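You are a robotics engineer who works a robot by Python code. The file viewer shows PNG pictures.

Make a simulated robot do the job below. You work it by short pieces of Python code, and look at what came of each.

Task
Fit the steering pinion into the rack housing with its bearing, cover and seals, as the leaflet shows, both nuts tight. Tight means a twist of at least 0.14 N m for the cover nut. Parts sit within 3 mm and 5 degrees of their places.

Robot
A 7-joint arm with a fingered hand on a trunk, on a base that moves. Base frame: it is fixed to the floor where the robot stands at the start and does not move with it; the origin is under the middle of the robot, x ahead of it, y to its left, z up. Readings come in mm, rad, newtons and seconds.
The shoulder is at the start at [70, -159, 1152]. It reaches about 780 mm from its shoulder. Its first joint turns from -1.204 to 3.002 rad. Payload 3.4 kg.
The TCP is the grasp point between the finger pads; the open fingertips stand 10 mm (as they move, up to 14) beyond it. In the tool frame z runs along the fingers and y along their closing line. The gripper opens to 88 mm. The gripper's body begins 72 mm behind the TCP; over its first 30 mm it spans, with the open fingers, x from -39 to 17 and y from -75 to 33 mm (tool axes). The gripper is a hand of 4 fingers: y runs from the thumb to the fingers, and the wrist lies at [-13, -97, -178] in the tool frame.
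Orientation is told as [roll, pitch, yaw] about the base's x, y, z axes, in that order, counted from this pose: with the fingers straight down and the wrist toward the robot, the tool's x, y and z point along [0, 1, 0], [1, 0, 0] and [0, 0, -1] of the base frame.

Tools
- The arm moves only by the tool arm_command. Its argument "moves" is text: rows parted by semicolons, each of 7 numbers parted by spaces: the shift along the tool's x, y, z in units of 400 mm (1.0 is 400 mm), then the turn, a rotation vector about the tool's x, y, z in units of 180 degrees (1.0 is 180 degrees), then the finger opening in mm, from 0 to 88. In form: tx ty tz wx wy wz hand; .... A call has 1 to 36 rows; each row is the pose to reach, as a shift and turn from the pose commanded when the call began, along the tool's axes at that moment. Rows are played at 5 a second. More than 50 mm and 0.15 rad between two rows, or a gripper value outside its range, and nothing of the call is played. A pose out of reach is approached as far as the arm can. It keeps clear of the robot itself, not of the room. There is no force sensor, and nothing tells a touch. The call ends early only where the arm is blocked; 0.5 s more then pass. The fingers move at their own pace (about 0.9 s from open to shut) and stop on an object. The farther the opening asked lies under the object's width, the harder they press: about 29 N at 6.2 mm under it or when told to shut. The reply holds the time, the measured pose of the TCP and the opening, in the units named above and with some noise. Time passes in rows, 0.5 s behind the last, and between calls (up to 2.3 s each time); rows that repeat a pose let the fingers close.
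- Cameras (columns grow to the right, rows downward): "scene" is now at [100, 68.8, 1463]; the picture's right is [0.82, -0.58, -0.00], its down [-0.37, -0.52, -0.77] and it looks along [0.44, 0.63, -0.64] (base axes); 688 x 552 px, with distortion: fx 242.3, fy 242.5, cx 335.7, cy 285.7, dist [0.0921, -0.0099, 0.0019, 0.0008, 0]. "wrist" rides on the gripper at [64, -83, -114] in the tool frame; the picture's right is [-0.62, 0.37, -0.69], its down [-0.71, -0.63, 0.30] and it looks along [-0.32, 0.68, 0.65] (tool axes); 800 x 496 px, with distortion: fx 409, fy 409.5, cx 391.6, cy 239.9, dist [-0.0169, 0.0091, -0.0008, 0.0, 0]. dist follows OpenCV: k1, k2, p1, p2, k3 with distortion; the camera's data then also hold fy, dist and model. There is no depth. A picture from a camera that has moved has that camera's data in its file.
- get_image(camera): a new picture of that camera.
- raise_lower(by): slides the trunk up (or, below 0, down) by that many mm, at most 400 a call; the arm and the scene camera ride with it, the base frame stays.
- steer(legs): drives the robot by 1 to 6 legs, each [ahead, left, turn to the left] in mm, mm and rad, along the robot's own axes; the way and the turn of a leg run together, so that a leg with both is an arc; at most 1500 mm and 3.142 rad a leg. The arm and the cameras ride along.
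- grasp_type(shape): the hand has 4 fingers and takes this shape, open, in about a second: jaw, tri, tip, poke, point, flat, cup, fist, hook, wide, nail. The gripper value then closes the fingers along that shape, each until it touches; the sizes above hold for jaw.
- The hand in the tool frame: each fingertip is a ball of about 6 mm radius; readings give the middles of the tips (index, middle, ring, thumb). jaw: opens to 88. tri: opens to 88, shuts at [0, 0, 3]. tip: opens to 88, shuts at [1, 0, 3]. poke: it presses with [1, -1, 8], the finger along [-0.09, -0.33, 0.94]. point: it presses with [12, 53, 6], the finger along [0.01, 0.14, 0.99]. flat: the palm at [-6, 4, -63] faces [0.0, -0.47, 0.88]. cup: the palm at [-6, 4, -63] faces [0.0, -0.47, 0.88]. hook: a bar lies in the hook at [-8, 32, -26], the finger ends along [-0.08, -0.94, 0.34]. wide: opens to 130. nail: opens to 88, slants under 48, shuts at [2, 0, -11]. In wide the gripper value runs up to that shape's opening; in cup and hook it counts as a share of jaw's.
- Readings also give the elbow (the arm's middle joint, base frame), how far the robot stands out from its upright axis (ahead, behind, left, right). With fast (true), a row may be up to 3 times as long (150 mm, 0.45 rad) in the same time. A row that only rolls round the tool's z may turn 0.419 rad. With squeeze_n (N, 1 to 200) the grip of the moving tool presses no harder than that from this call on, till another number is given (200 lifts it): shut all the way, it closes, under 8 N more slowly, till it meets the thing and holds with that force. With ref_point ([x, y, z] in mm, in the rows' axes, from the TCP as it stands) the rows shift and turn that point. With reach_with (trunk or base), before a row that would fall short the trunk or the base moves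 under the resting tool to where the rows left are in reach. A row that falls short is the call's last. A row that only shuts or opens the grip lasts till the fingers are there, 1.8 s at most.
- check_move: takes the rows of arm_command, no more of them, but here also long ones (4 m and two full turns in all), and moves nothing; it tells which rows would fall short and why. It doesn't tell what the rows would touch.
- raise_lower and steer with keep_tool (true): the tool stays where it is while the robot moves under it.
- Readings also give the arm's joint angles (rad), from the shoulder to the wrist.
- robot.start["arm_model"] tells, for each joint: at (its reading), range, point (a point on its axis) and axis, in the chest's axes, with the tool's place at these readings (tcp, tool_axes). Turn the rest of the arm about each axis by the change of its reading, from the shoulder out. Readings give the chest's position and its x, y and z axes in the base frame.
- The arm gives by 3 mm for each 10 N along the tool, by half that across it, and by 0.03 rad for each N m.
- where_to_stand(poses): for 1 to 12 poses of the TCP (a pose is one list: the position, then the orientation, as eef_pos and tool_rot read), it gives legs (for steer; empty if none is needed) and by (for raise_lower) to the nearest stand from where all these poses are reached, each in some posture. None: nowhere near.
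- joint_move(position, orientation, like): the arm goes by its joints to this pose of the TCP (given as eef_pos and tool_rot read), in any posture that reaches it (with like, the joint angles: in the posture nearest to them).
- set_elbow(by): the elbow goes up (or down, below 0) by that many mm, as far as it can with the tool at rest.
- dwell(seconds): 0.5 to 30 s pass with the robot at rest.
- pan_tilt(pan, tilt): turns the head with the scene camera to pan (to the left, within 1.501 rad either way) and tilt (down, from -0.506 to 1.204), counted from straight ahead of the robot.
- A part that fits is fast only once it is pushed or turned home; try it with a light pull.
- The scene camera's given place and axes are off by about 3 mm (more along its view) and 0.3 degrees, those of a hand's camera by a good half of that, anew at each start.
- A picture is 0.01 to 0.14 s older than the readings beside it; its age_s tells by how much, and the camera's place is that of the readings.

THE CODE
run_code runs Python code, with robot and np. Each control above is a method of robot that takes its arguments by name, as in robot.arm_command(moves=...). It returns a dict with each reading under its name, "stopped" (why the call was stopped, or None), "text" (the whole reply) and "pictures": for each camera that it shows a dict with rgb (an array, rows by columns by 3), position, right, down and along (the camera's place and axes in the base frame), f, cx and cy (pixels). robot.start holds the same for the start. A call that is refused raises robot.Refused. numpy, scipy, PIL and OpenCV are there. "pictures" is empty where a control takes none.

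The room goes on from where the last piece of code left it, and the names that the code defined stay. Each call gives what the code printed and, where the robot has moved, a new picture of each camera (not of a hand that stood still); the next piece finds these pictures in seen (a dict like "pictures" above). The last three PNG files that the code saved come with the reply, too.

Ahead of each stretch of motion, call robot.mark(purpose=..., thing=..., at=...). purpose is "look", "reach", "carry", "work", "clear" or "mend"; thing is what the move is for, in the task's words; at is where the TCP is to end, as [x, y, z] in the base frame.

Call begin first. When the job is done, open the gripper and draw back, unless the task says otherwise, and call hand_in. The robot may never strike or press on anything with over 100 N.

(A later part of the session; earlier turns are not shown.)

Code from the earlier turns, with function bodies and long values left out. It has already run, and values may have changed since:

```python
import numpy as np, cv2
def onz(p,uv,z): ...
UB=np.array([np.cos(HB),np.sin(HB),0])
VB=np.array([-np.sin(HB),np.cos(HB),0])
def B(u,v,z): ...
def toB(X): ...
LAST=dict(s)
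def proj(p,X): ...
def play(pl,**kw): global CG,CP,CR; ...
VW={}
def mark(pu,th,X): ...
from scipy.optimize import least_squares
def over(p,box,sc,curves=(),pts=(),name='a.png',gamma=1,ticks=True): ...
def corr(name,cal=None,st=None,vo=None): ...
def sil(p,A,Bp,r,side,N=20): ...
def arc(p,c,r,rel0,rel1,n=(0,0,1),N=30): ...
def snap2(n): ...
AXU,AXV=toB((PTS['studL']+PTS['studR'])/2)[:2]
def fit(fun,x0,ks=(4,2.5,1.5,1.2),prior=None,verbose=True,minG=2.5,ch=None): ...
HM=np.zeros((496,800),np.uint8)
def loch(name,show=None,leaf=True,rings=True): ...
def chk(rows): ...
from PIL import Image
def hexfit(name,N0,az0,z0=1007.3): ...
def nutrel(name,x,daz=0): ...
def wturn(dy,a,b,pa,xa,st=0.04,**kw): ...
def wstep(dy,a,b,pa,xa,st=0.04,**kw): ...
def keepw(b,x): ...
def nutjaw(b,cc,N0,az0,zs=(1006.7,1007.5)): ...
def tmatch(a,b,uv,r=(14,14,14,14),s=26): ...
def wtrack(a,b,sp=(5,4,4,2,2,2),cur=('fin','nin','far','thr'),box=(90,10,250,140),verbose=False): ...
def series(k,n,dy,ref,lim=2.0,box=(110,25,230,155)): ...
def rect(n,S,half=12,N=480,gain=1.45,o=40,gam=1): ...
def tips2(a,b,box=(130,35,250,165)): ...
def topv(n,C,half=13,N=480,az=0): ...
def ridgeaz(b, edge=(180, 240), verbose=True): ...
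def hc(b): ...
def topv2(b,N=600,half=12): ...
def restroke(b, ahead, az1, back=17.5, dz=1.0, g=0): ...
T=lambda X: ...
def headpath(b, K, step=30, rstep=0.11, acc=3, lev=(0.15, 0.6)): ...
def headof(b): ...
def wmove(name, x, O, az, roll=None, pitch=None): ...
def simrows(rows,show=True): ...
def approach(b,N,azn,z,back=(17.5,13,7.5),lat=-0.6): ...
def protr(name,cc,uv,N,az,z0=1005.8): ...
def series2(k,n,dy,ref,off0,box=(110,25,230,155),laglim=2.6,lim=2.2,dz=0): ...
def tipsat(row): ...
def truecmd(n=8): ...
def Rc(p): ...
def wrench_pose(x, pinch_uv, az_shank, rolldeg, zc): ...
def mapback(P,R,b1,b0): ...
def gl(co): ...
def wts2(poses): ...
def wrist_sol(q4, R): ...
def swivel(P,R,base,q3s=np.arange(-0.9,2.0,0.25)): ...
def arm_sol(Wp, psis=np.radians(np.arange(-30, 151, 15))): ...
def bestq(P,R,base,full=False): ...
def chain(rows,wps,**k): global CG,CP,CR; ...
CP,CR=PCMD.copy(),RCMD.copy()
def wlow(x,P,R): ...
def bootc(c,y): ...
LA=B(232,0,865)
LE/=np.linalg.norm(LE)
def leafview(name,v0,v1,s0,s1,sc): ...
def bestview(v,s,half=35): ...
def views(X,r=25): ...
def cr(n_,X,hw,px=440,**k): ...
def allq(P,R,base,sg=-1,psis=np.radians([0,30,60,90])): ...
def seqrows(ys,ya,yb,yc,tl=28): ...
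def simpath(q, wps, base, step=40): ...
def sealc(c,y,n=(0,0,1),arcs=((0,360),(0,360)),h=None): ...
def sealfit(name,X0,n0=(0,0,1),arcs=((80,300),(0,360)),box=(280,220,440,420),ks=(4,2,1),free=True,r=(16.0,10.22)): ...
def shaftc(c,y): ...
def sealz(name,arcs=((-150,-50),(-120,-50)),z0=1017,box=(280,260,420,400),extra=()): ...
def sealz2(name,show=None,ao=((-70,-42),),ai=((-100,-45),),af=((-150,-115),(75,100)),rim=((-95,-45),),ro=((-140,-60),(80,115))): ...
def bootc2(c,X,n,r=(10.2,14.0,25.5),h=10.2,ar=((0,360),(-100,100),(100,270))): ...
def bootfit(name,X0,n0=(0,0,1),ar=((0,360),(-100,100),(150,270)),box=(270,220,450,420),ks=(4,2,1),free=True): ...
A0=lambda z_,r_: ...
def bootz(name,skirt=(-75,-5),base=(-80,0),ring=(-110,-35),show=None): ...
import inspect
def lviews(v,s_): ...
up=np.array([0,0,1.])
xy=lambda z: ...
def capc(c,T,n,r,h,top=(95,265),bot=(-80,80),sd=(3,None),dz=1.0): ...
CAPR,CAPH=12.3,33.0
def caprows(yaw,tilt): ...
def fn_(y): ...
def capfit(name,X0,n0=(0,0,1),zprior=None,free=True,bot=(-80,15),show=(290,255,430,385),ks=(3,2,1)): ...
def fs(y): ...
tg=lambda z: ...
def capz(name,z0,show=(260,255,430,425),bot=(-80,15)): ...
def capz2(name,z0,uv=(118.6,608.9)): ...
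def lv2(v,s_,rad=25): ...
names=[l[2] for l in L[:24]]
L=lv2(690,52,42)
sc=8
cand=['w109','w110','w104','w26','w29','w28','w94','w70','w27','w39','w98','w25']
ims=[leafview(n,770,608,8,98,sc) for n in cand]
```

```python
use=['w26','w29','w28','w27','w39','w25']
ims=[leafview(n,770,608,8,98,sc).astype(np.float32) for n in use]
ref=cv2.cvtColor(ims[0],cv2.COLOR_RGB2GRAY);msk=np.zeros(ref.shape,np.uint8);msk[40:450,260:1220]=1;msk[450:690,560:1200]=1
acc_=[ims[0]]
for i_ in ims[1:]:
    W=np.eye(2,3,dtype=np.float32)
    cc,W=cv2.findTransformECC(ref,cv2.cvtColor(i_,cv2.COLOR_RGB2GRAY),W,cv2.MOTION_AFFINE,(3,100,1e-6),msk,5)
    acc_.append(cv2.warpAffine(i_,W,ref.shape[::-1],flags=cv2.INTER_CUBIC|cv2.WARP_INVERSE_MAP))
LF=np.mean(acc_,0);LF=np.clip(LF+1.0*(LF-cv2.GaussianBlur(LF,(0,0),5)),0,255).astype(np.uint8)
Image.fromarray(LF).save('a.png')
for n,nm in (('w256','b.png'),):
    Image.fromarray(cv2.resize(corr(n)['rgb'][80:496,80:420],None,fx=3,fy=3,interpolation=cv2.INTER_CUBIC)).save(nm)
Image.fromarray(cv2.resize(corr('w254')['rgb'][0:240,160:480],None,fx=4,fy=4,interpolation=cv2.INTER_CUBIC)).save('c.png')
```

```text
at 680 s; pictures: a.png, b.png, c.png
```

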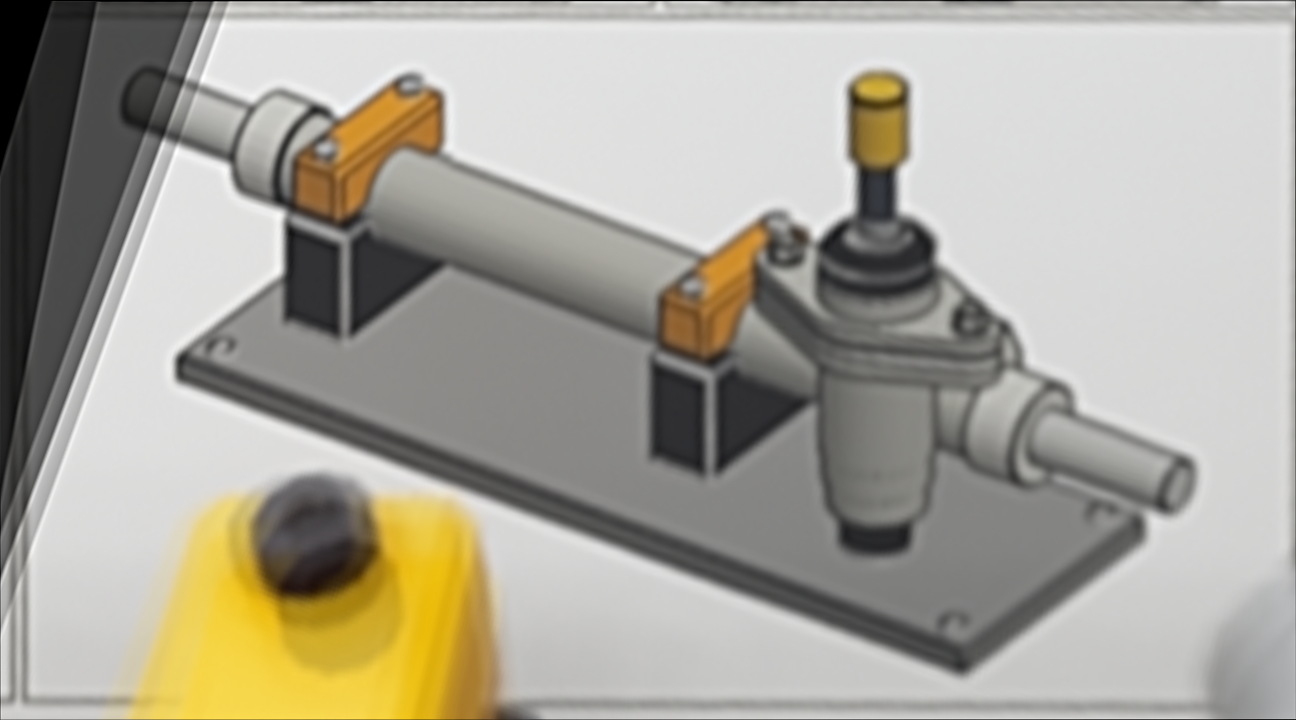

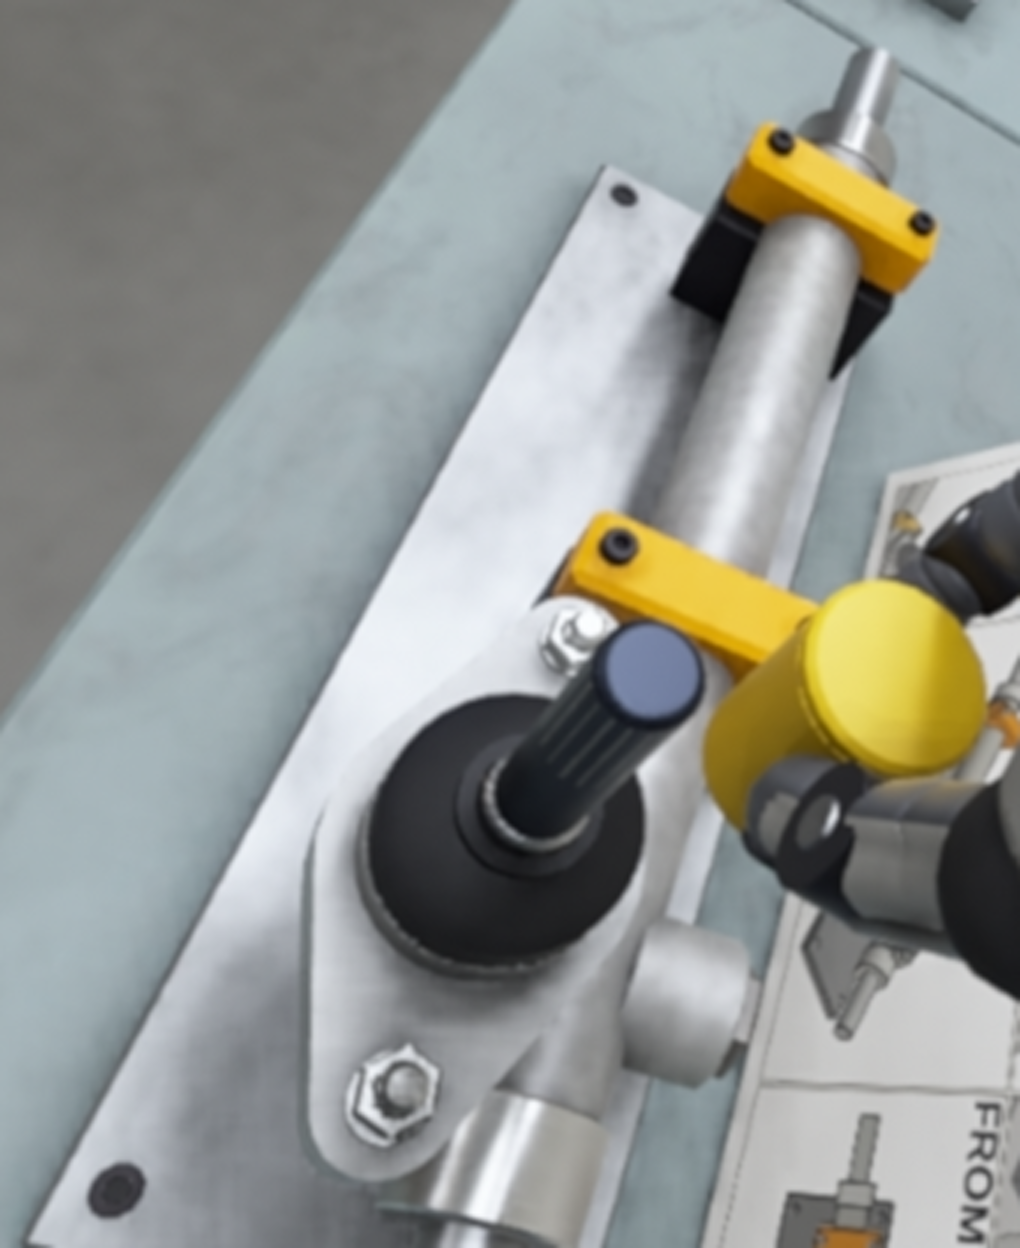

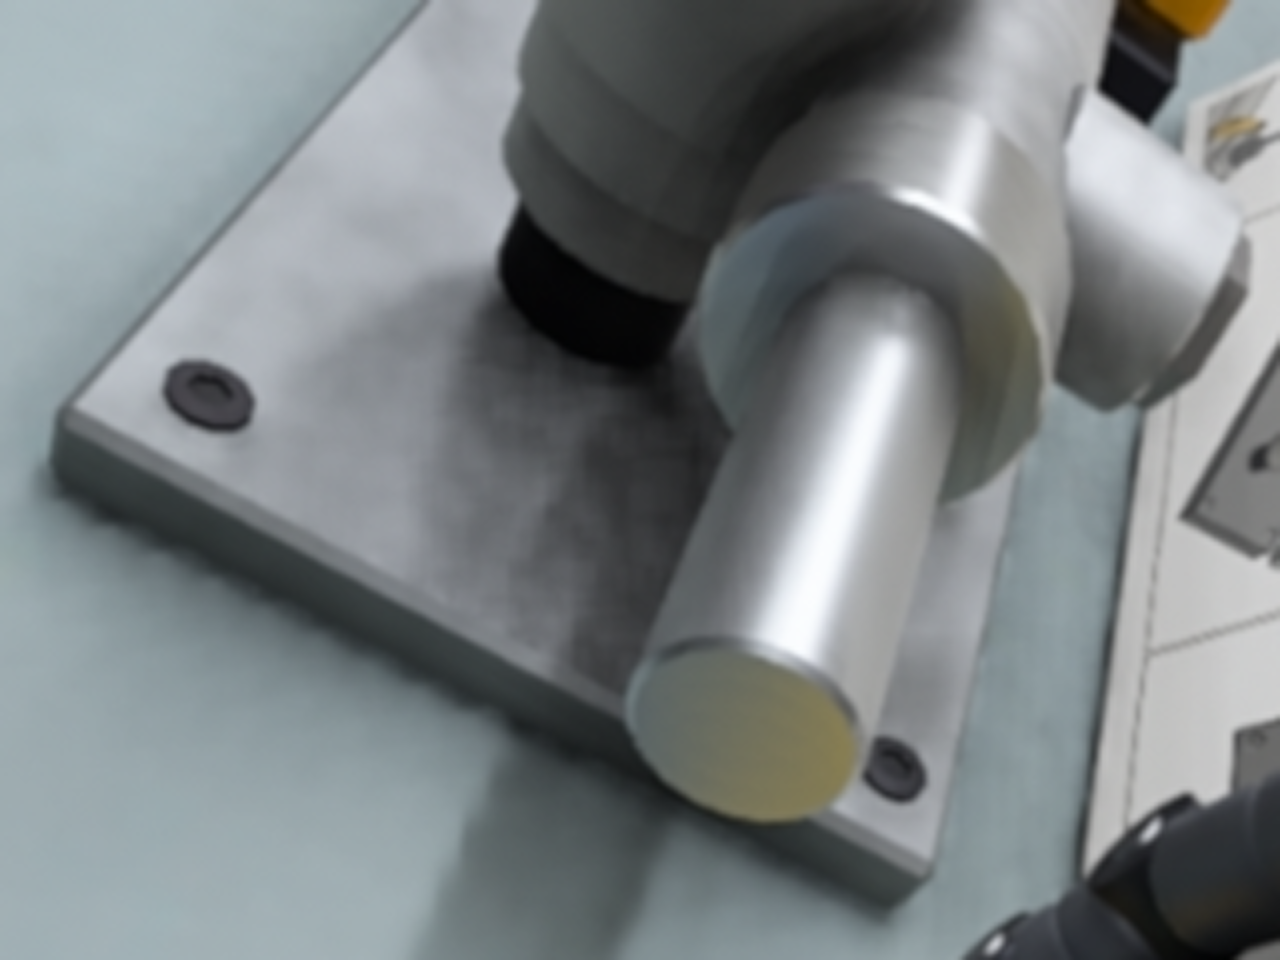

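```python
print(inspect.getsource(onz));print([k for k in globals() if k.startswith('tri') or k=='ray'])
c6=corr('w256');c4=corr('w254')
p6=lambda x,y:((x+.5)/3-.5+80,(y+.5)/3-.5+80)
p4=lambda x,y:((x+.5)/4-.5+160,(y+.5)/4-.5)
def triang(obs,X0):
    o=least_squares(lambda X:np.concatenate([proj(c,B(*X))[0]-np.array(uv) for c,uv in obs]),X0);return o.x.round(1),o.fun.round(1)
print('near right screw',triang([(c6,p6(117,1190)),(c4,p4(208,394))],[70,545,875]))
c1=corr('w251');p1=lambda x,y:((x+.5)/1.5-.5,(y+.5)/1.5-.5)
print('near left screw',triang([(c6,p6(624,195)),(c1,p1(432,190))],[70,900,875]))
print('far clamp near',triang([(c6,p6(782,141)),(c1,p1(515,114))],[120,900,965]))
print('far clamp far',triang([(c6,p6(923,221)),(c1,p1(608,139))],[180,900,965]))
print('near clamp near',triang([(c6,p6(619,545)),(c1,p1(513,342))],[120,700,965]))
```

```text
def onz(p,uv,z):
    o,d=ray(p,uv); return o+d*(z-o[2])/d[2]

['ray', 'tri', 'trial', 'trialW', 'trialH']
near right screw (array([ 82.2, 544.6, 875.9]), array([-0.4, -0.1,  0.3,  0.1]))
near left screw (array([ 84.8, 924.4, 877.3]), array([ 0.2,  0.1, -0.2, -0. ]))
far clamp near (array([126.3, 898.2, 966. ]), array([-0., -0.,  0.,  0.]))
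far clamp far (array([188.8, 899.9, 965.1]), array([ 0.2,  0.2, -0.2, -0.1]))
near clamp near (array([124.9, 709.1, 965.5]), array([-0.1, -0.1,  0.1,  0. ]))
at 680 s; pictures: none, as the robot has not moved
```

```python
farR=toB(onz(c4,p4(894,768),876));print(farR)
rk=toB(onz(c4,p4(745,738),935));print('rack end at z935',rk)
P3=np.array([[82.2,544.6,876],[84.8,924.4,876],farR,[126.3,898.2,965.5],[188.8,899.9,965.5],[124.9,709.1,965.5],[119,656.85,1006],[118.5,560.6,1006],[118.75,608.74,874.5]])
P2=np.array([[955,626],[221,349],[1102,515],[327,149],[410,84],[693,286],[787,246],[970,319],[875,535]],float)
wt=np.array([1,1,1,1,1,1,.4,.4,.6])
def pl_(x,X):
    a,e,ro,s_,k,cx,cy=x[:7];X=np.atleast_2d(X)-[140,720,960]
    fw=np.array([np.cos(e)*np.cos(a),np.cos(e)*np.sin(a),-np.sin(e)]);rt=np.array([np.sin(a),-np.cos(a),0]);dn=np.cross(fw,rt)
    w_=1+k*(X@fw)/1000;u_=X@rt/w_*s_;v_=X@dn/w_*s_
    return np.c_[cx+u_*np.cos(ro)-v_*np.sin(ro),cy+u_*np.sin(ro)+v_*np.cos(ro)]
o=least_squares(lambda x:((pl_(x,P3)-P2)*wt[:,None]).ravel(),[0.6,0.6,0,2.3,0.3,700,280]);print(np.degrees(o.x[:3]),o.x[3:],o.fun.round(1))
im=cv2.resize(LF[50:350,740:1020],None,fx=4,fy=4,interpolation=cv2.INTER_CUBIC)
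an=np.linspace(0,2*np.pi,60)
for r_,z_,col in ((CAPR,1102.8,(255,0,0)),(CAPR,1069.8,(255,0,0)),(25.44,1010.6,(0,255,0)),(25.44,1021.6,(0,255,0)),(13.5,1031.6,(0,200,255)),(25.9,998.9,(255,0,255))):
    q=pl_(o.x,np.c_[AXU+r_*np.cos(an),AXV+r_*np.sin(an),np.full(60,z_)])
    for a_ in q: cv2.circle(im,(int((a_[0]+.5-740)*4),int((a_[1]+.5-50)*4)),2,col,-1)
Image.fromarray(im).save('a.png')
print(pl_(o.x,[[AXU,AXV,1102.8],[AXU,AXV,1101.8]]))
```

```text
[191.5  543.82 876.  ]
rack end at z935 [154.   474.68 935.  ]
[34.32 31.99  0.37] [  2.35   0.02 691.59 272.49] [-0.9 -0.5  0.6  1.1 -1.1 -1.3  1.4 -0.8 -1.4 -0.6 -0.3 -1.3 -0.1  0.5  1.4 -0.9  1.8  5.8]
[[881.57  88.07]
 [881.56  90.08]]
at 680 s; pictures: a.png
```

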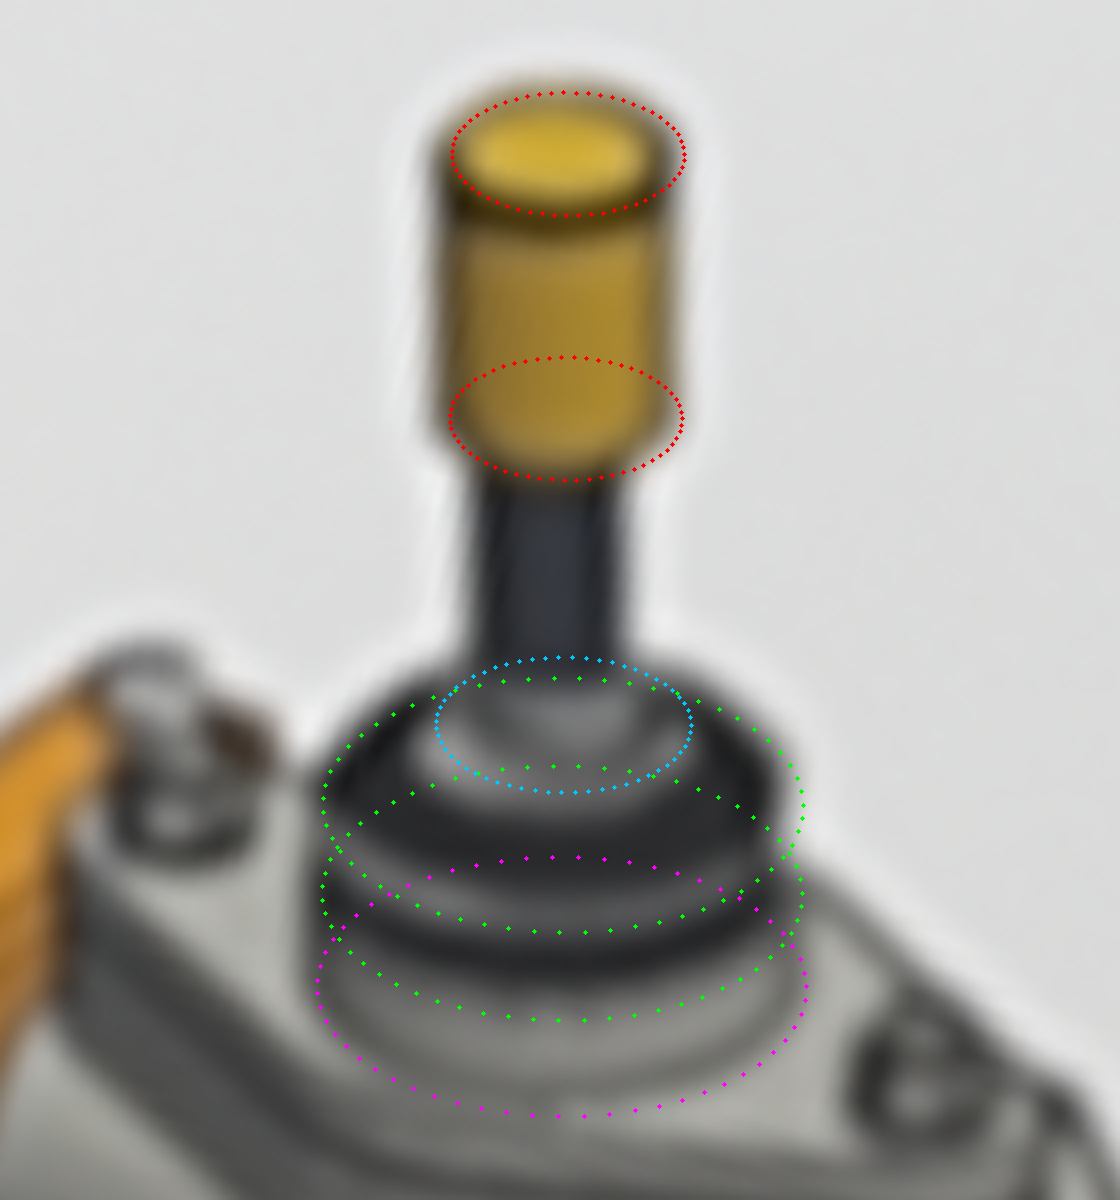

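```python
rows=[(CP-2.5*up,CR,24),(CP-2.5*up,CR,42)]
Pend=B(165,490,1175)
rows=chain(rows,[(CP-CR[:,2]*55,CR,60),(Pend,CR,88)],step=[30,40],blend=22)
chk(rows);simrows(rows)
mark('clear','cap',Pend)
play(rows,squeeze_n=200)
w,s=snap2('262')
loch('w262',leaf=False)
Image.fromarray(s['rgb'][240:470,160:600]).resize((1320,690),Image.BICUBIC).save('b.png')
c=corr('w262');uv=proj(c,B(AXU,AXV,1040))[0];print(uv)
box=(int(uv[0])-110,int(uv[1])-110,int(uv[0])+110,int(uv[1])+110)
over(c,box,5,gamma=0.8)
```

```text
9 every row is in reach
[ 119.  609. 1094.] [185 145 186  -1 237   0] [ 1.66  0.78  1.86  2.18 -1.49 -1.15  0.7 ]
[ 119.  609. 1094.] [185 145 186   8 237   0] [ 1.66  0.78  1.86  2.18 -1.49 -1.15  0.7 ]
[ 121.  609. 1103.] [187 153 188  12 237   0] [ 1.68  0.77  1.87  2.16 -1.46 -1.16  0.68]
[ 126.  607. 1122.] [192 171 194  27 237   0] [ 1.71  0.77  1.9   2.12 -1.41 -1.2   0.66]
[ 134.  598. 1148.] [201 199 200  50 237   0] [ 1.75  0.78  1.94  2.08 -1.34 -1.25  0.62]
[ 145.  563. 1159.] [214 228 196  59 237   0] [ 1.74  0.9   1.99  2.1  -1.25 -1.29  0.54]
[ 155.  526. 1167.] [226 257 191  79 237   0] [ 1.73  1.02  2.04  2.12 -1.17 -1.34  0.46]
[ 162.  502. 1172.] [234 278 188  96 237   0] [ 1.73  1.09  2.07  2.13 -1.12 -1.37  0.4 ]
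[ 165.  490. 1175.] [238 288 186 105 237   0] [ 1.73  1.13  2.08  2.12 -1.09 -1.38  0.36]
t 683.5 tcp [ 164.21  490.33 1174.1 ] meas-cmd [-0.79  0.33 -0.9 ] rot [0.0019, 0.0014, -0.002] w 78.0 q [1.698, 1.129, 2.103, 2.129, -1.101, -1.384, 0.365] chest z 1158.1
loch w262 shift [-0.91  1.38 -1.05] pts 187 tool [ 165.35  489.01 1175.52] off [ 0.35 -0.99  0.52]
[261.55 214.73]
at 689 s; pictures: scene, wrist, b.png, a.png
```

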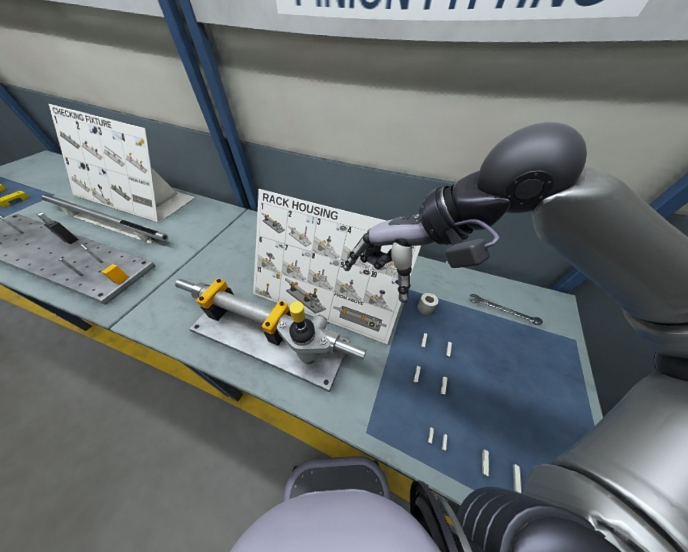

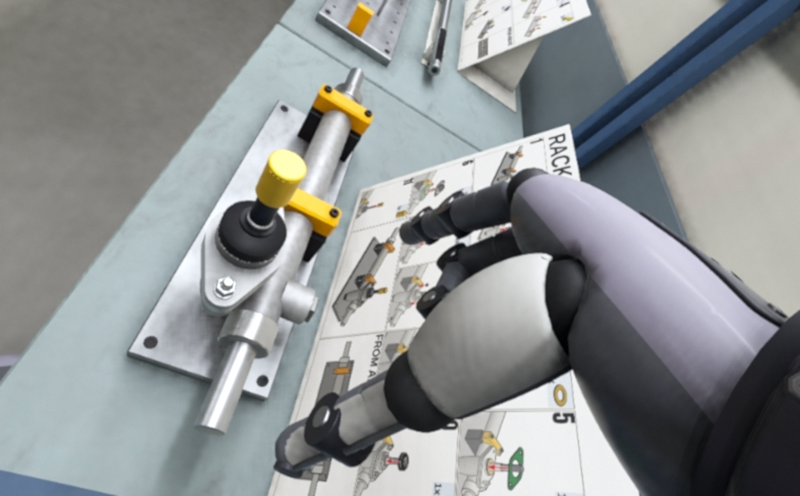

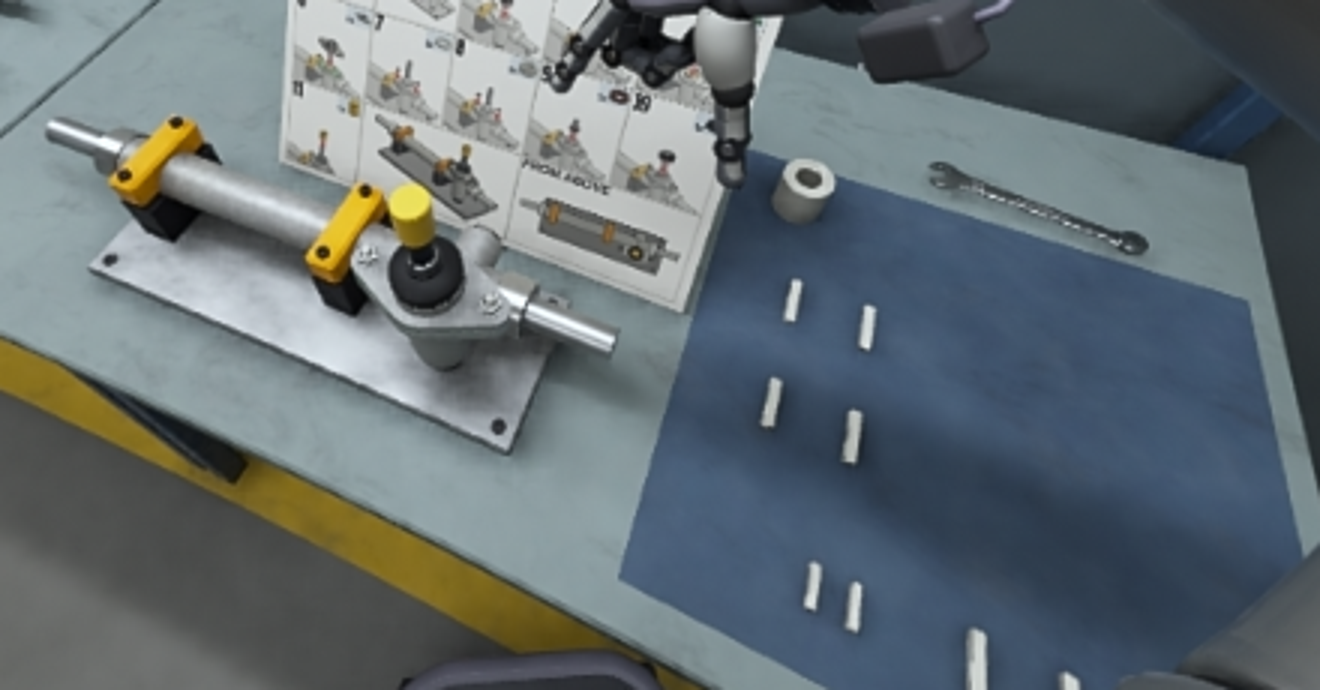

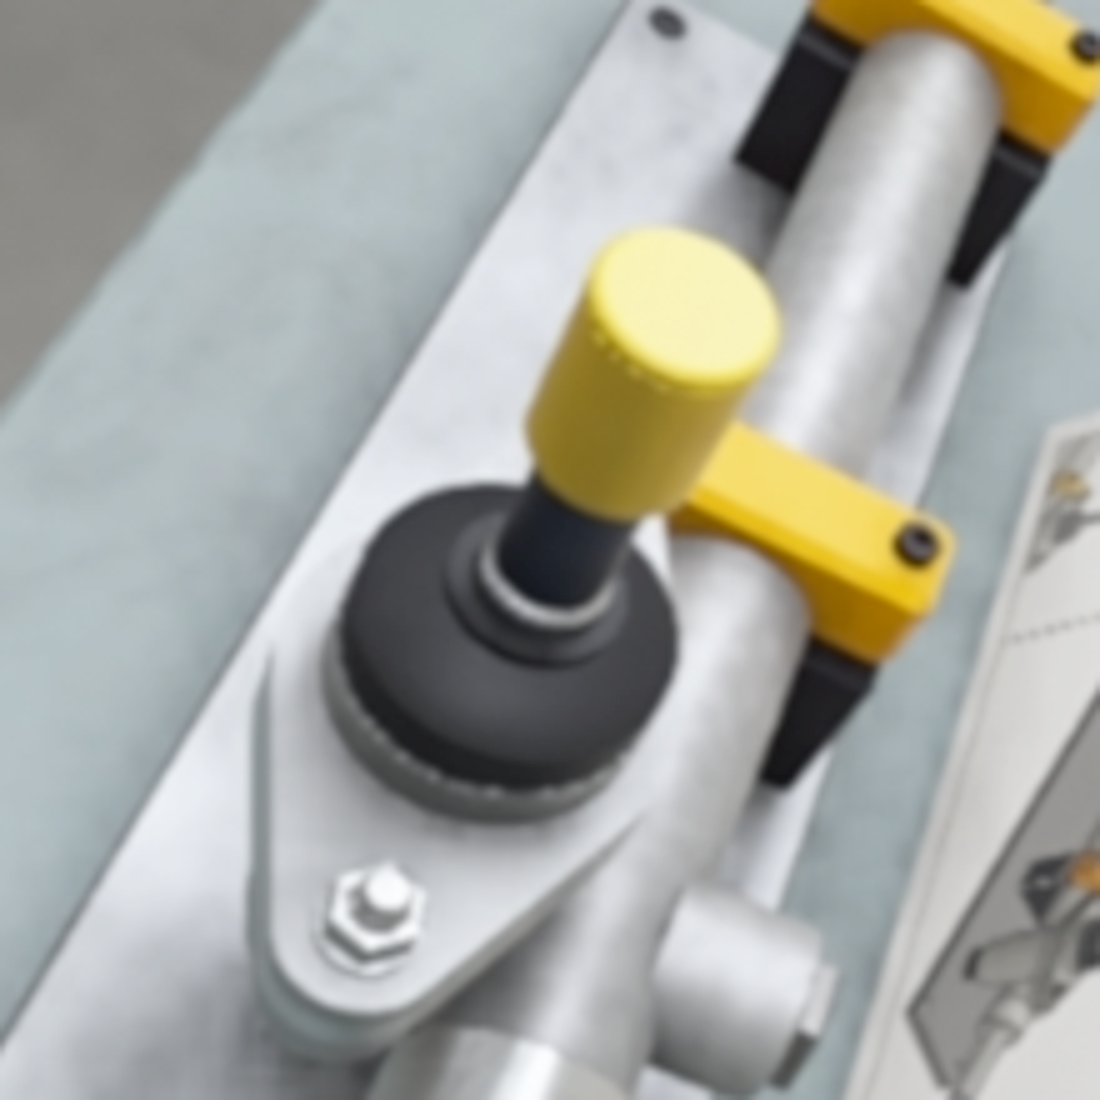

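```python
c=corr('w262')
def fn_(y):
    T=B(*y[:3]);n=up+y[3]/57.3*UB+y[4]/57.3*VB;n/=np.linalg.norm(n)
    return [(c,arc(c,T-n*0.8,CAPR,95,265,n=n),0),(c,arc(c,T-n*CAPH,CAPR,-80,80,n=n),0),(c,sil(c,T-n*5,T-n*(CAPH-2),CAPR,1),0),(c,sil(c,T-n*5,T-n*(CAPH-2),CAPR,-1),0)]
y=fit(fn_,[AXU,AXV,1102.5,0,0],ks=(3,2,1),minG=1.0,prior=lambda y:np.r_[(y[:2]-[AXU,AXV])*2,y[3:]*0.3])
print(bootz('w262'))
def topv(n,X,z,h=14,sc=12):
    c=corr(n);g=np.arange(-h,h,1/sc);Q=np.r_[X[:2],z]-g[:,None,None]*UB-g[None,:,None]*VB
    uv=proj(c,Q.reshape(-1,3)).reshape(len(g),len(g),2).astype(np.float32);return cv2.remap(c['rgb'],uv[...,0],uv[...,1],cv2.INTER_CUBIC)
ns=['w250','w253','w256','w261']
Image.fromarray(np.vstack([np.hstack([topv(n,X,1006.5) for n in ns]) for X in (B(119,656.85,0),B(118.5,560.6,0))])).save('a.png')
```

```text
fit [118.52, 608.76, 1103.11, -0.48, 1.25] n [(30, 30), (25, 30), (20, 20), (20, 20)] med 0.23 sd [0.1, 0.2, 0.24, 0.3, 0.56]
fit [-0.01, 0.15, 1011.19, 1031.72, 1038.72] n [(30, 30), (28, 30), (30, 30), (30, 30), (30, 30), (30, 30), (0, 50)] med 0.13 sd [0.04, 0.1, 0.24, 0.28, 0.19]
[  -0.01    0.15 1011.19 1031.72 1038.72]
at 689 s; pictures: a.png
```

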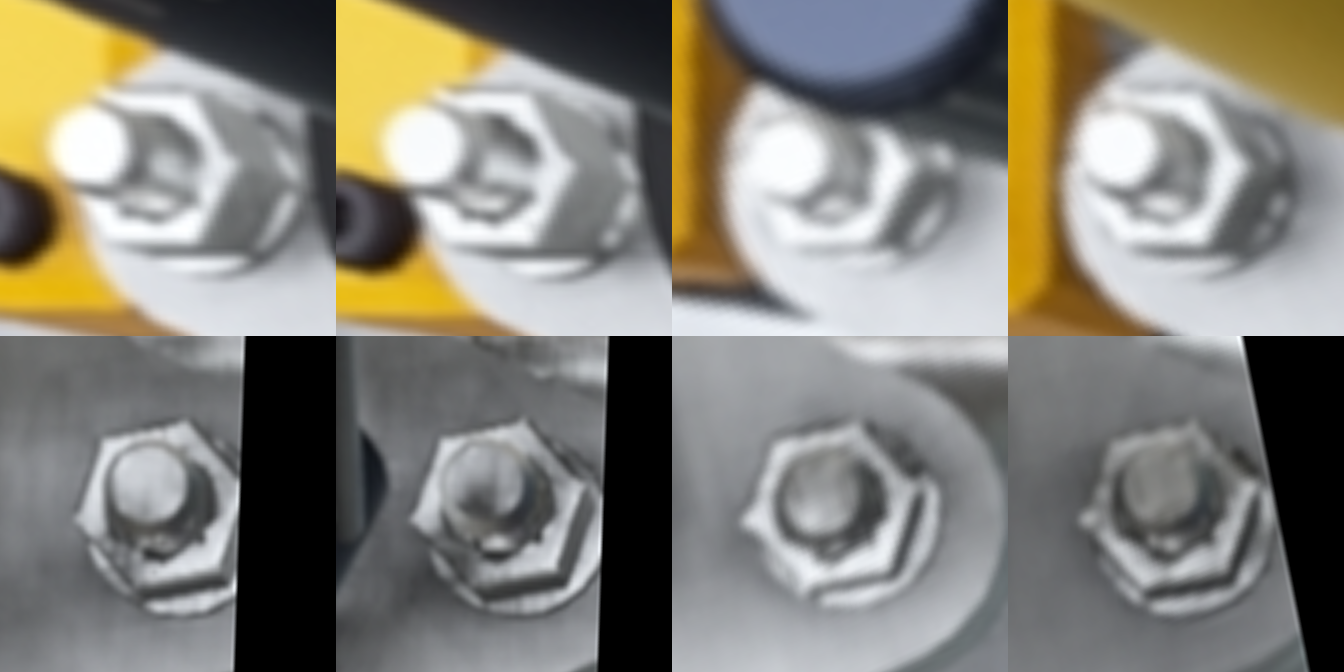

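Request:
hand_in()

```text
Handed in.
```

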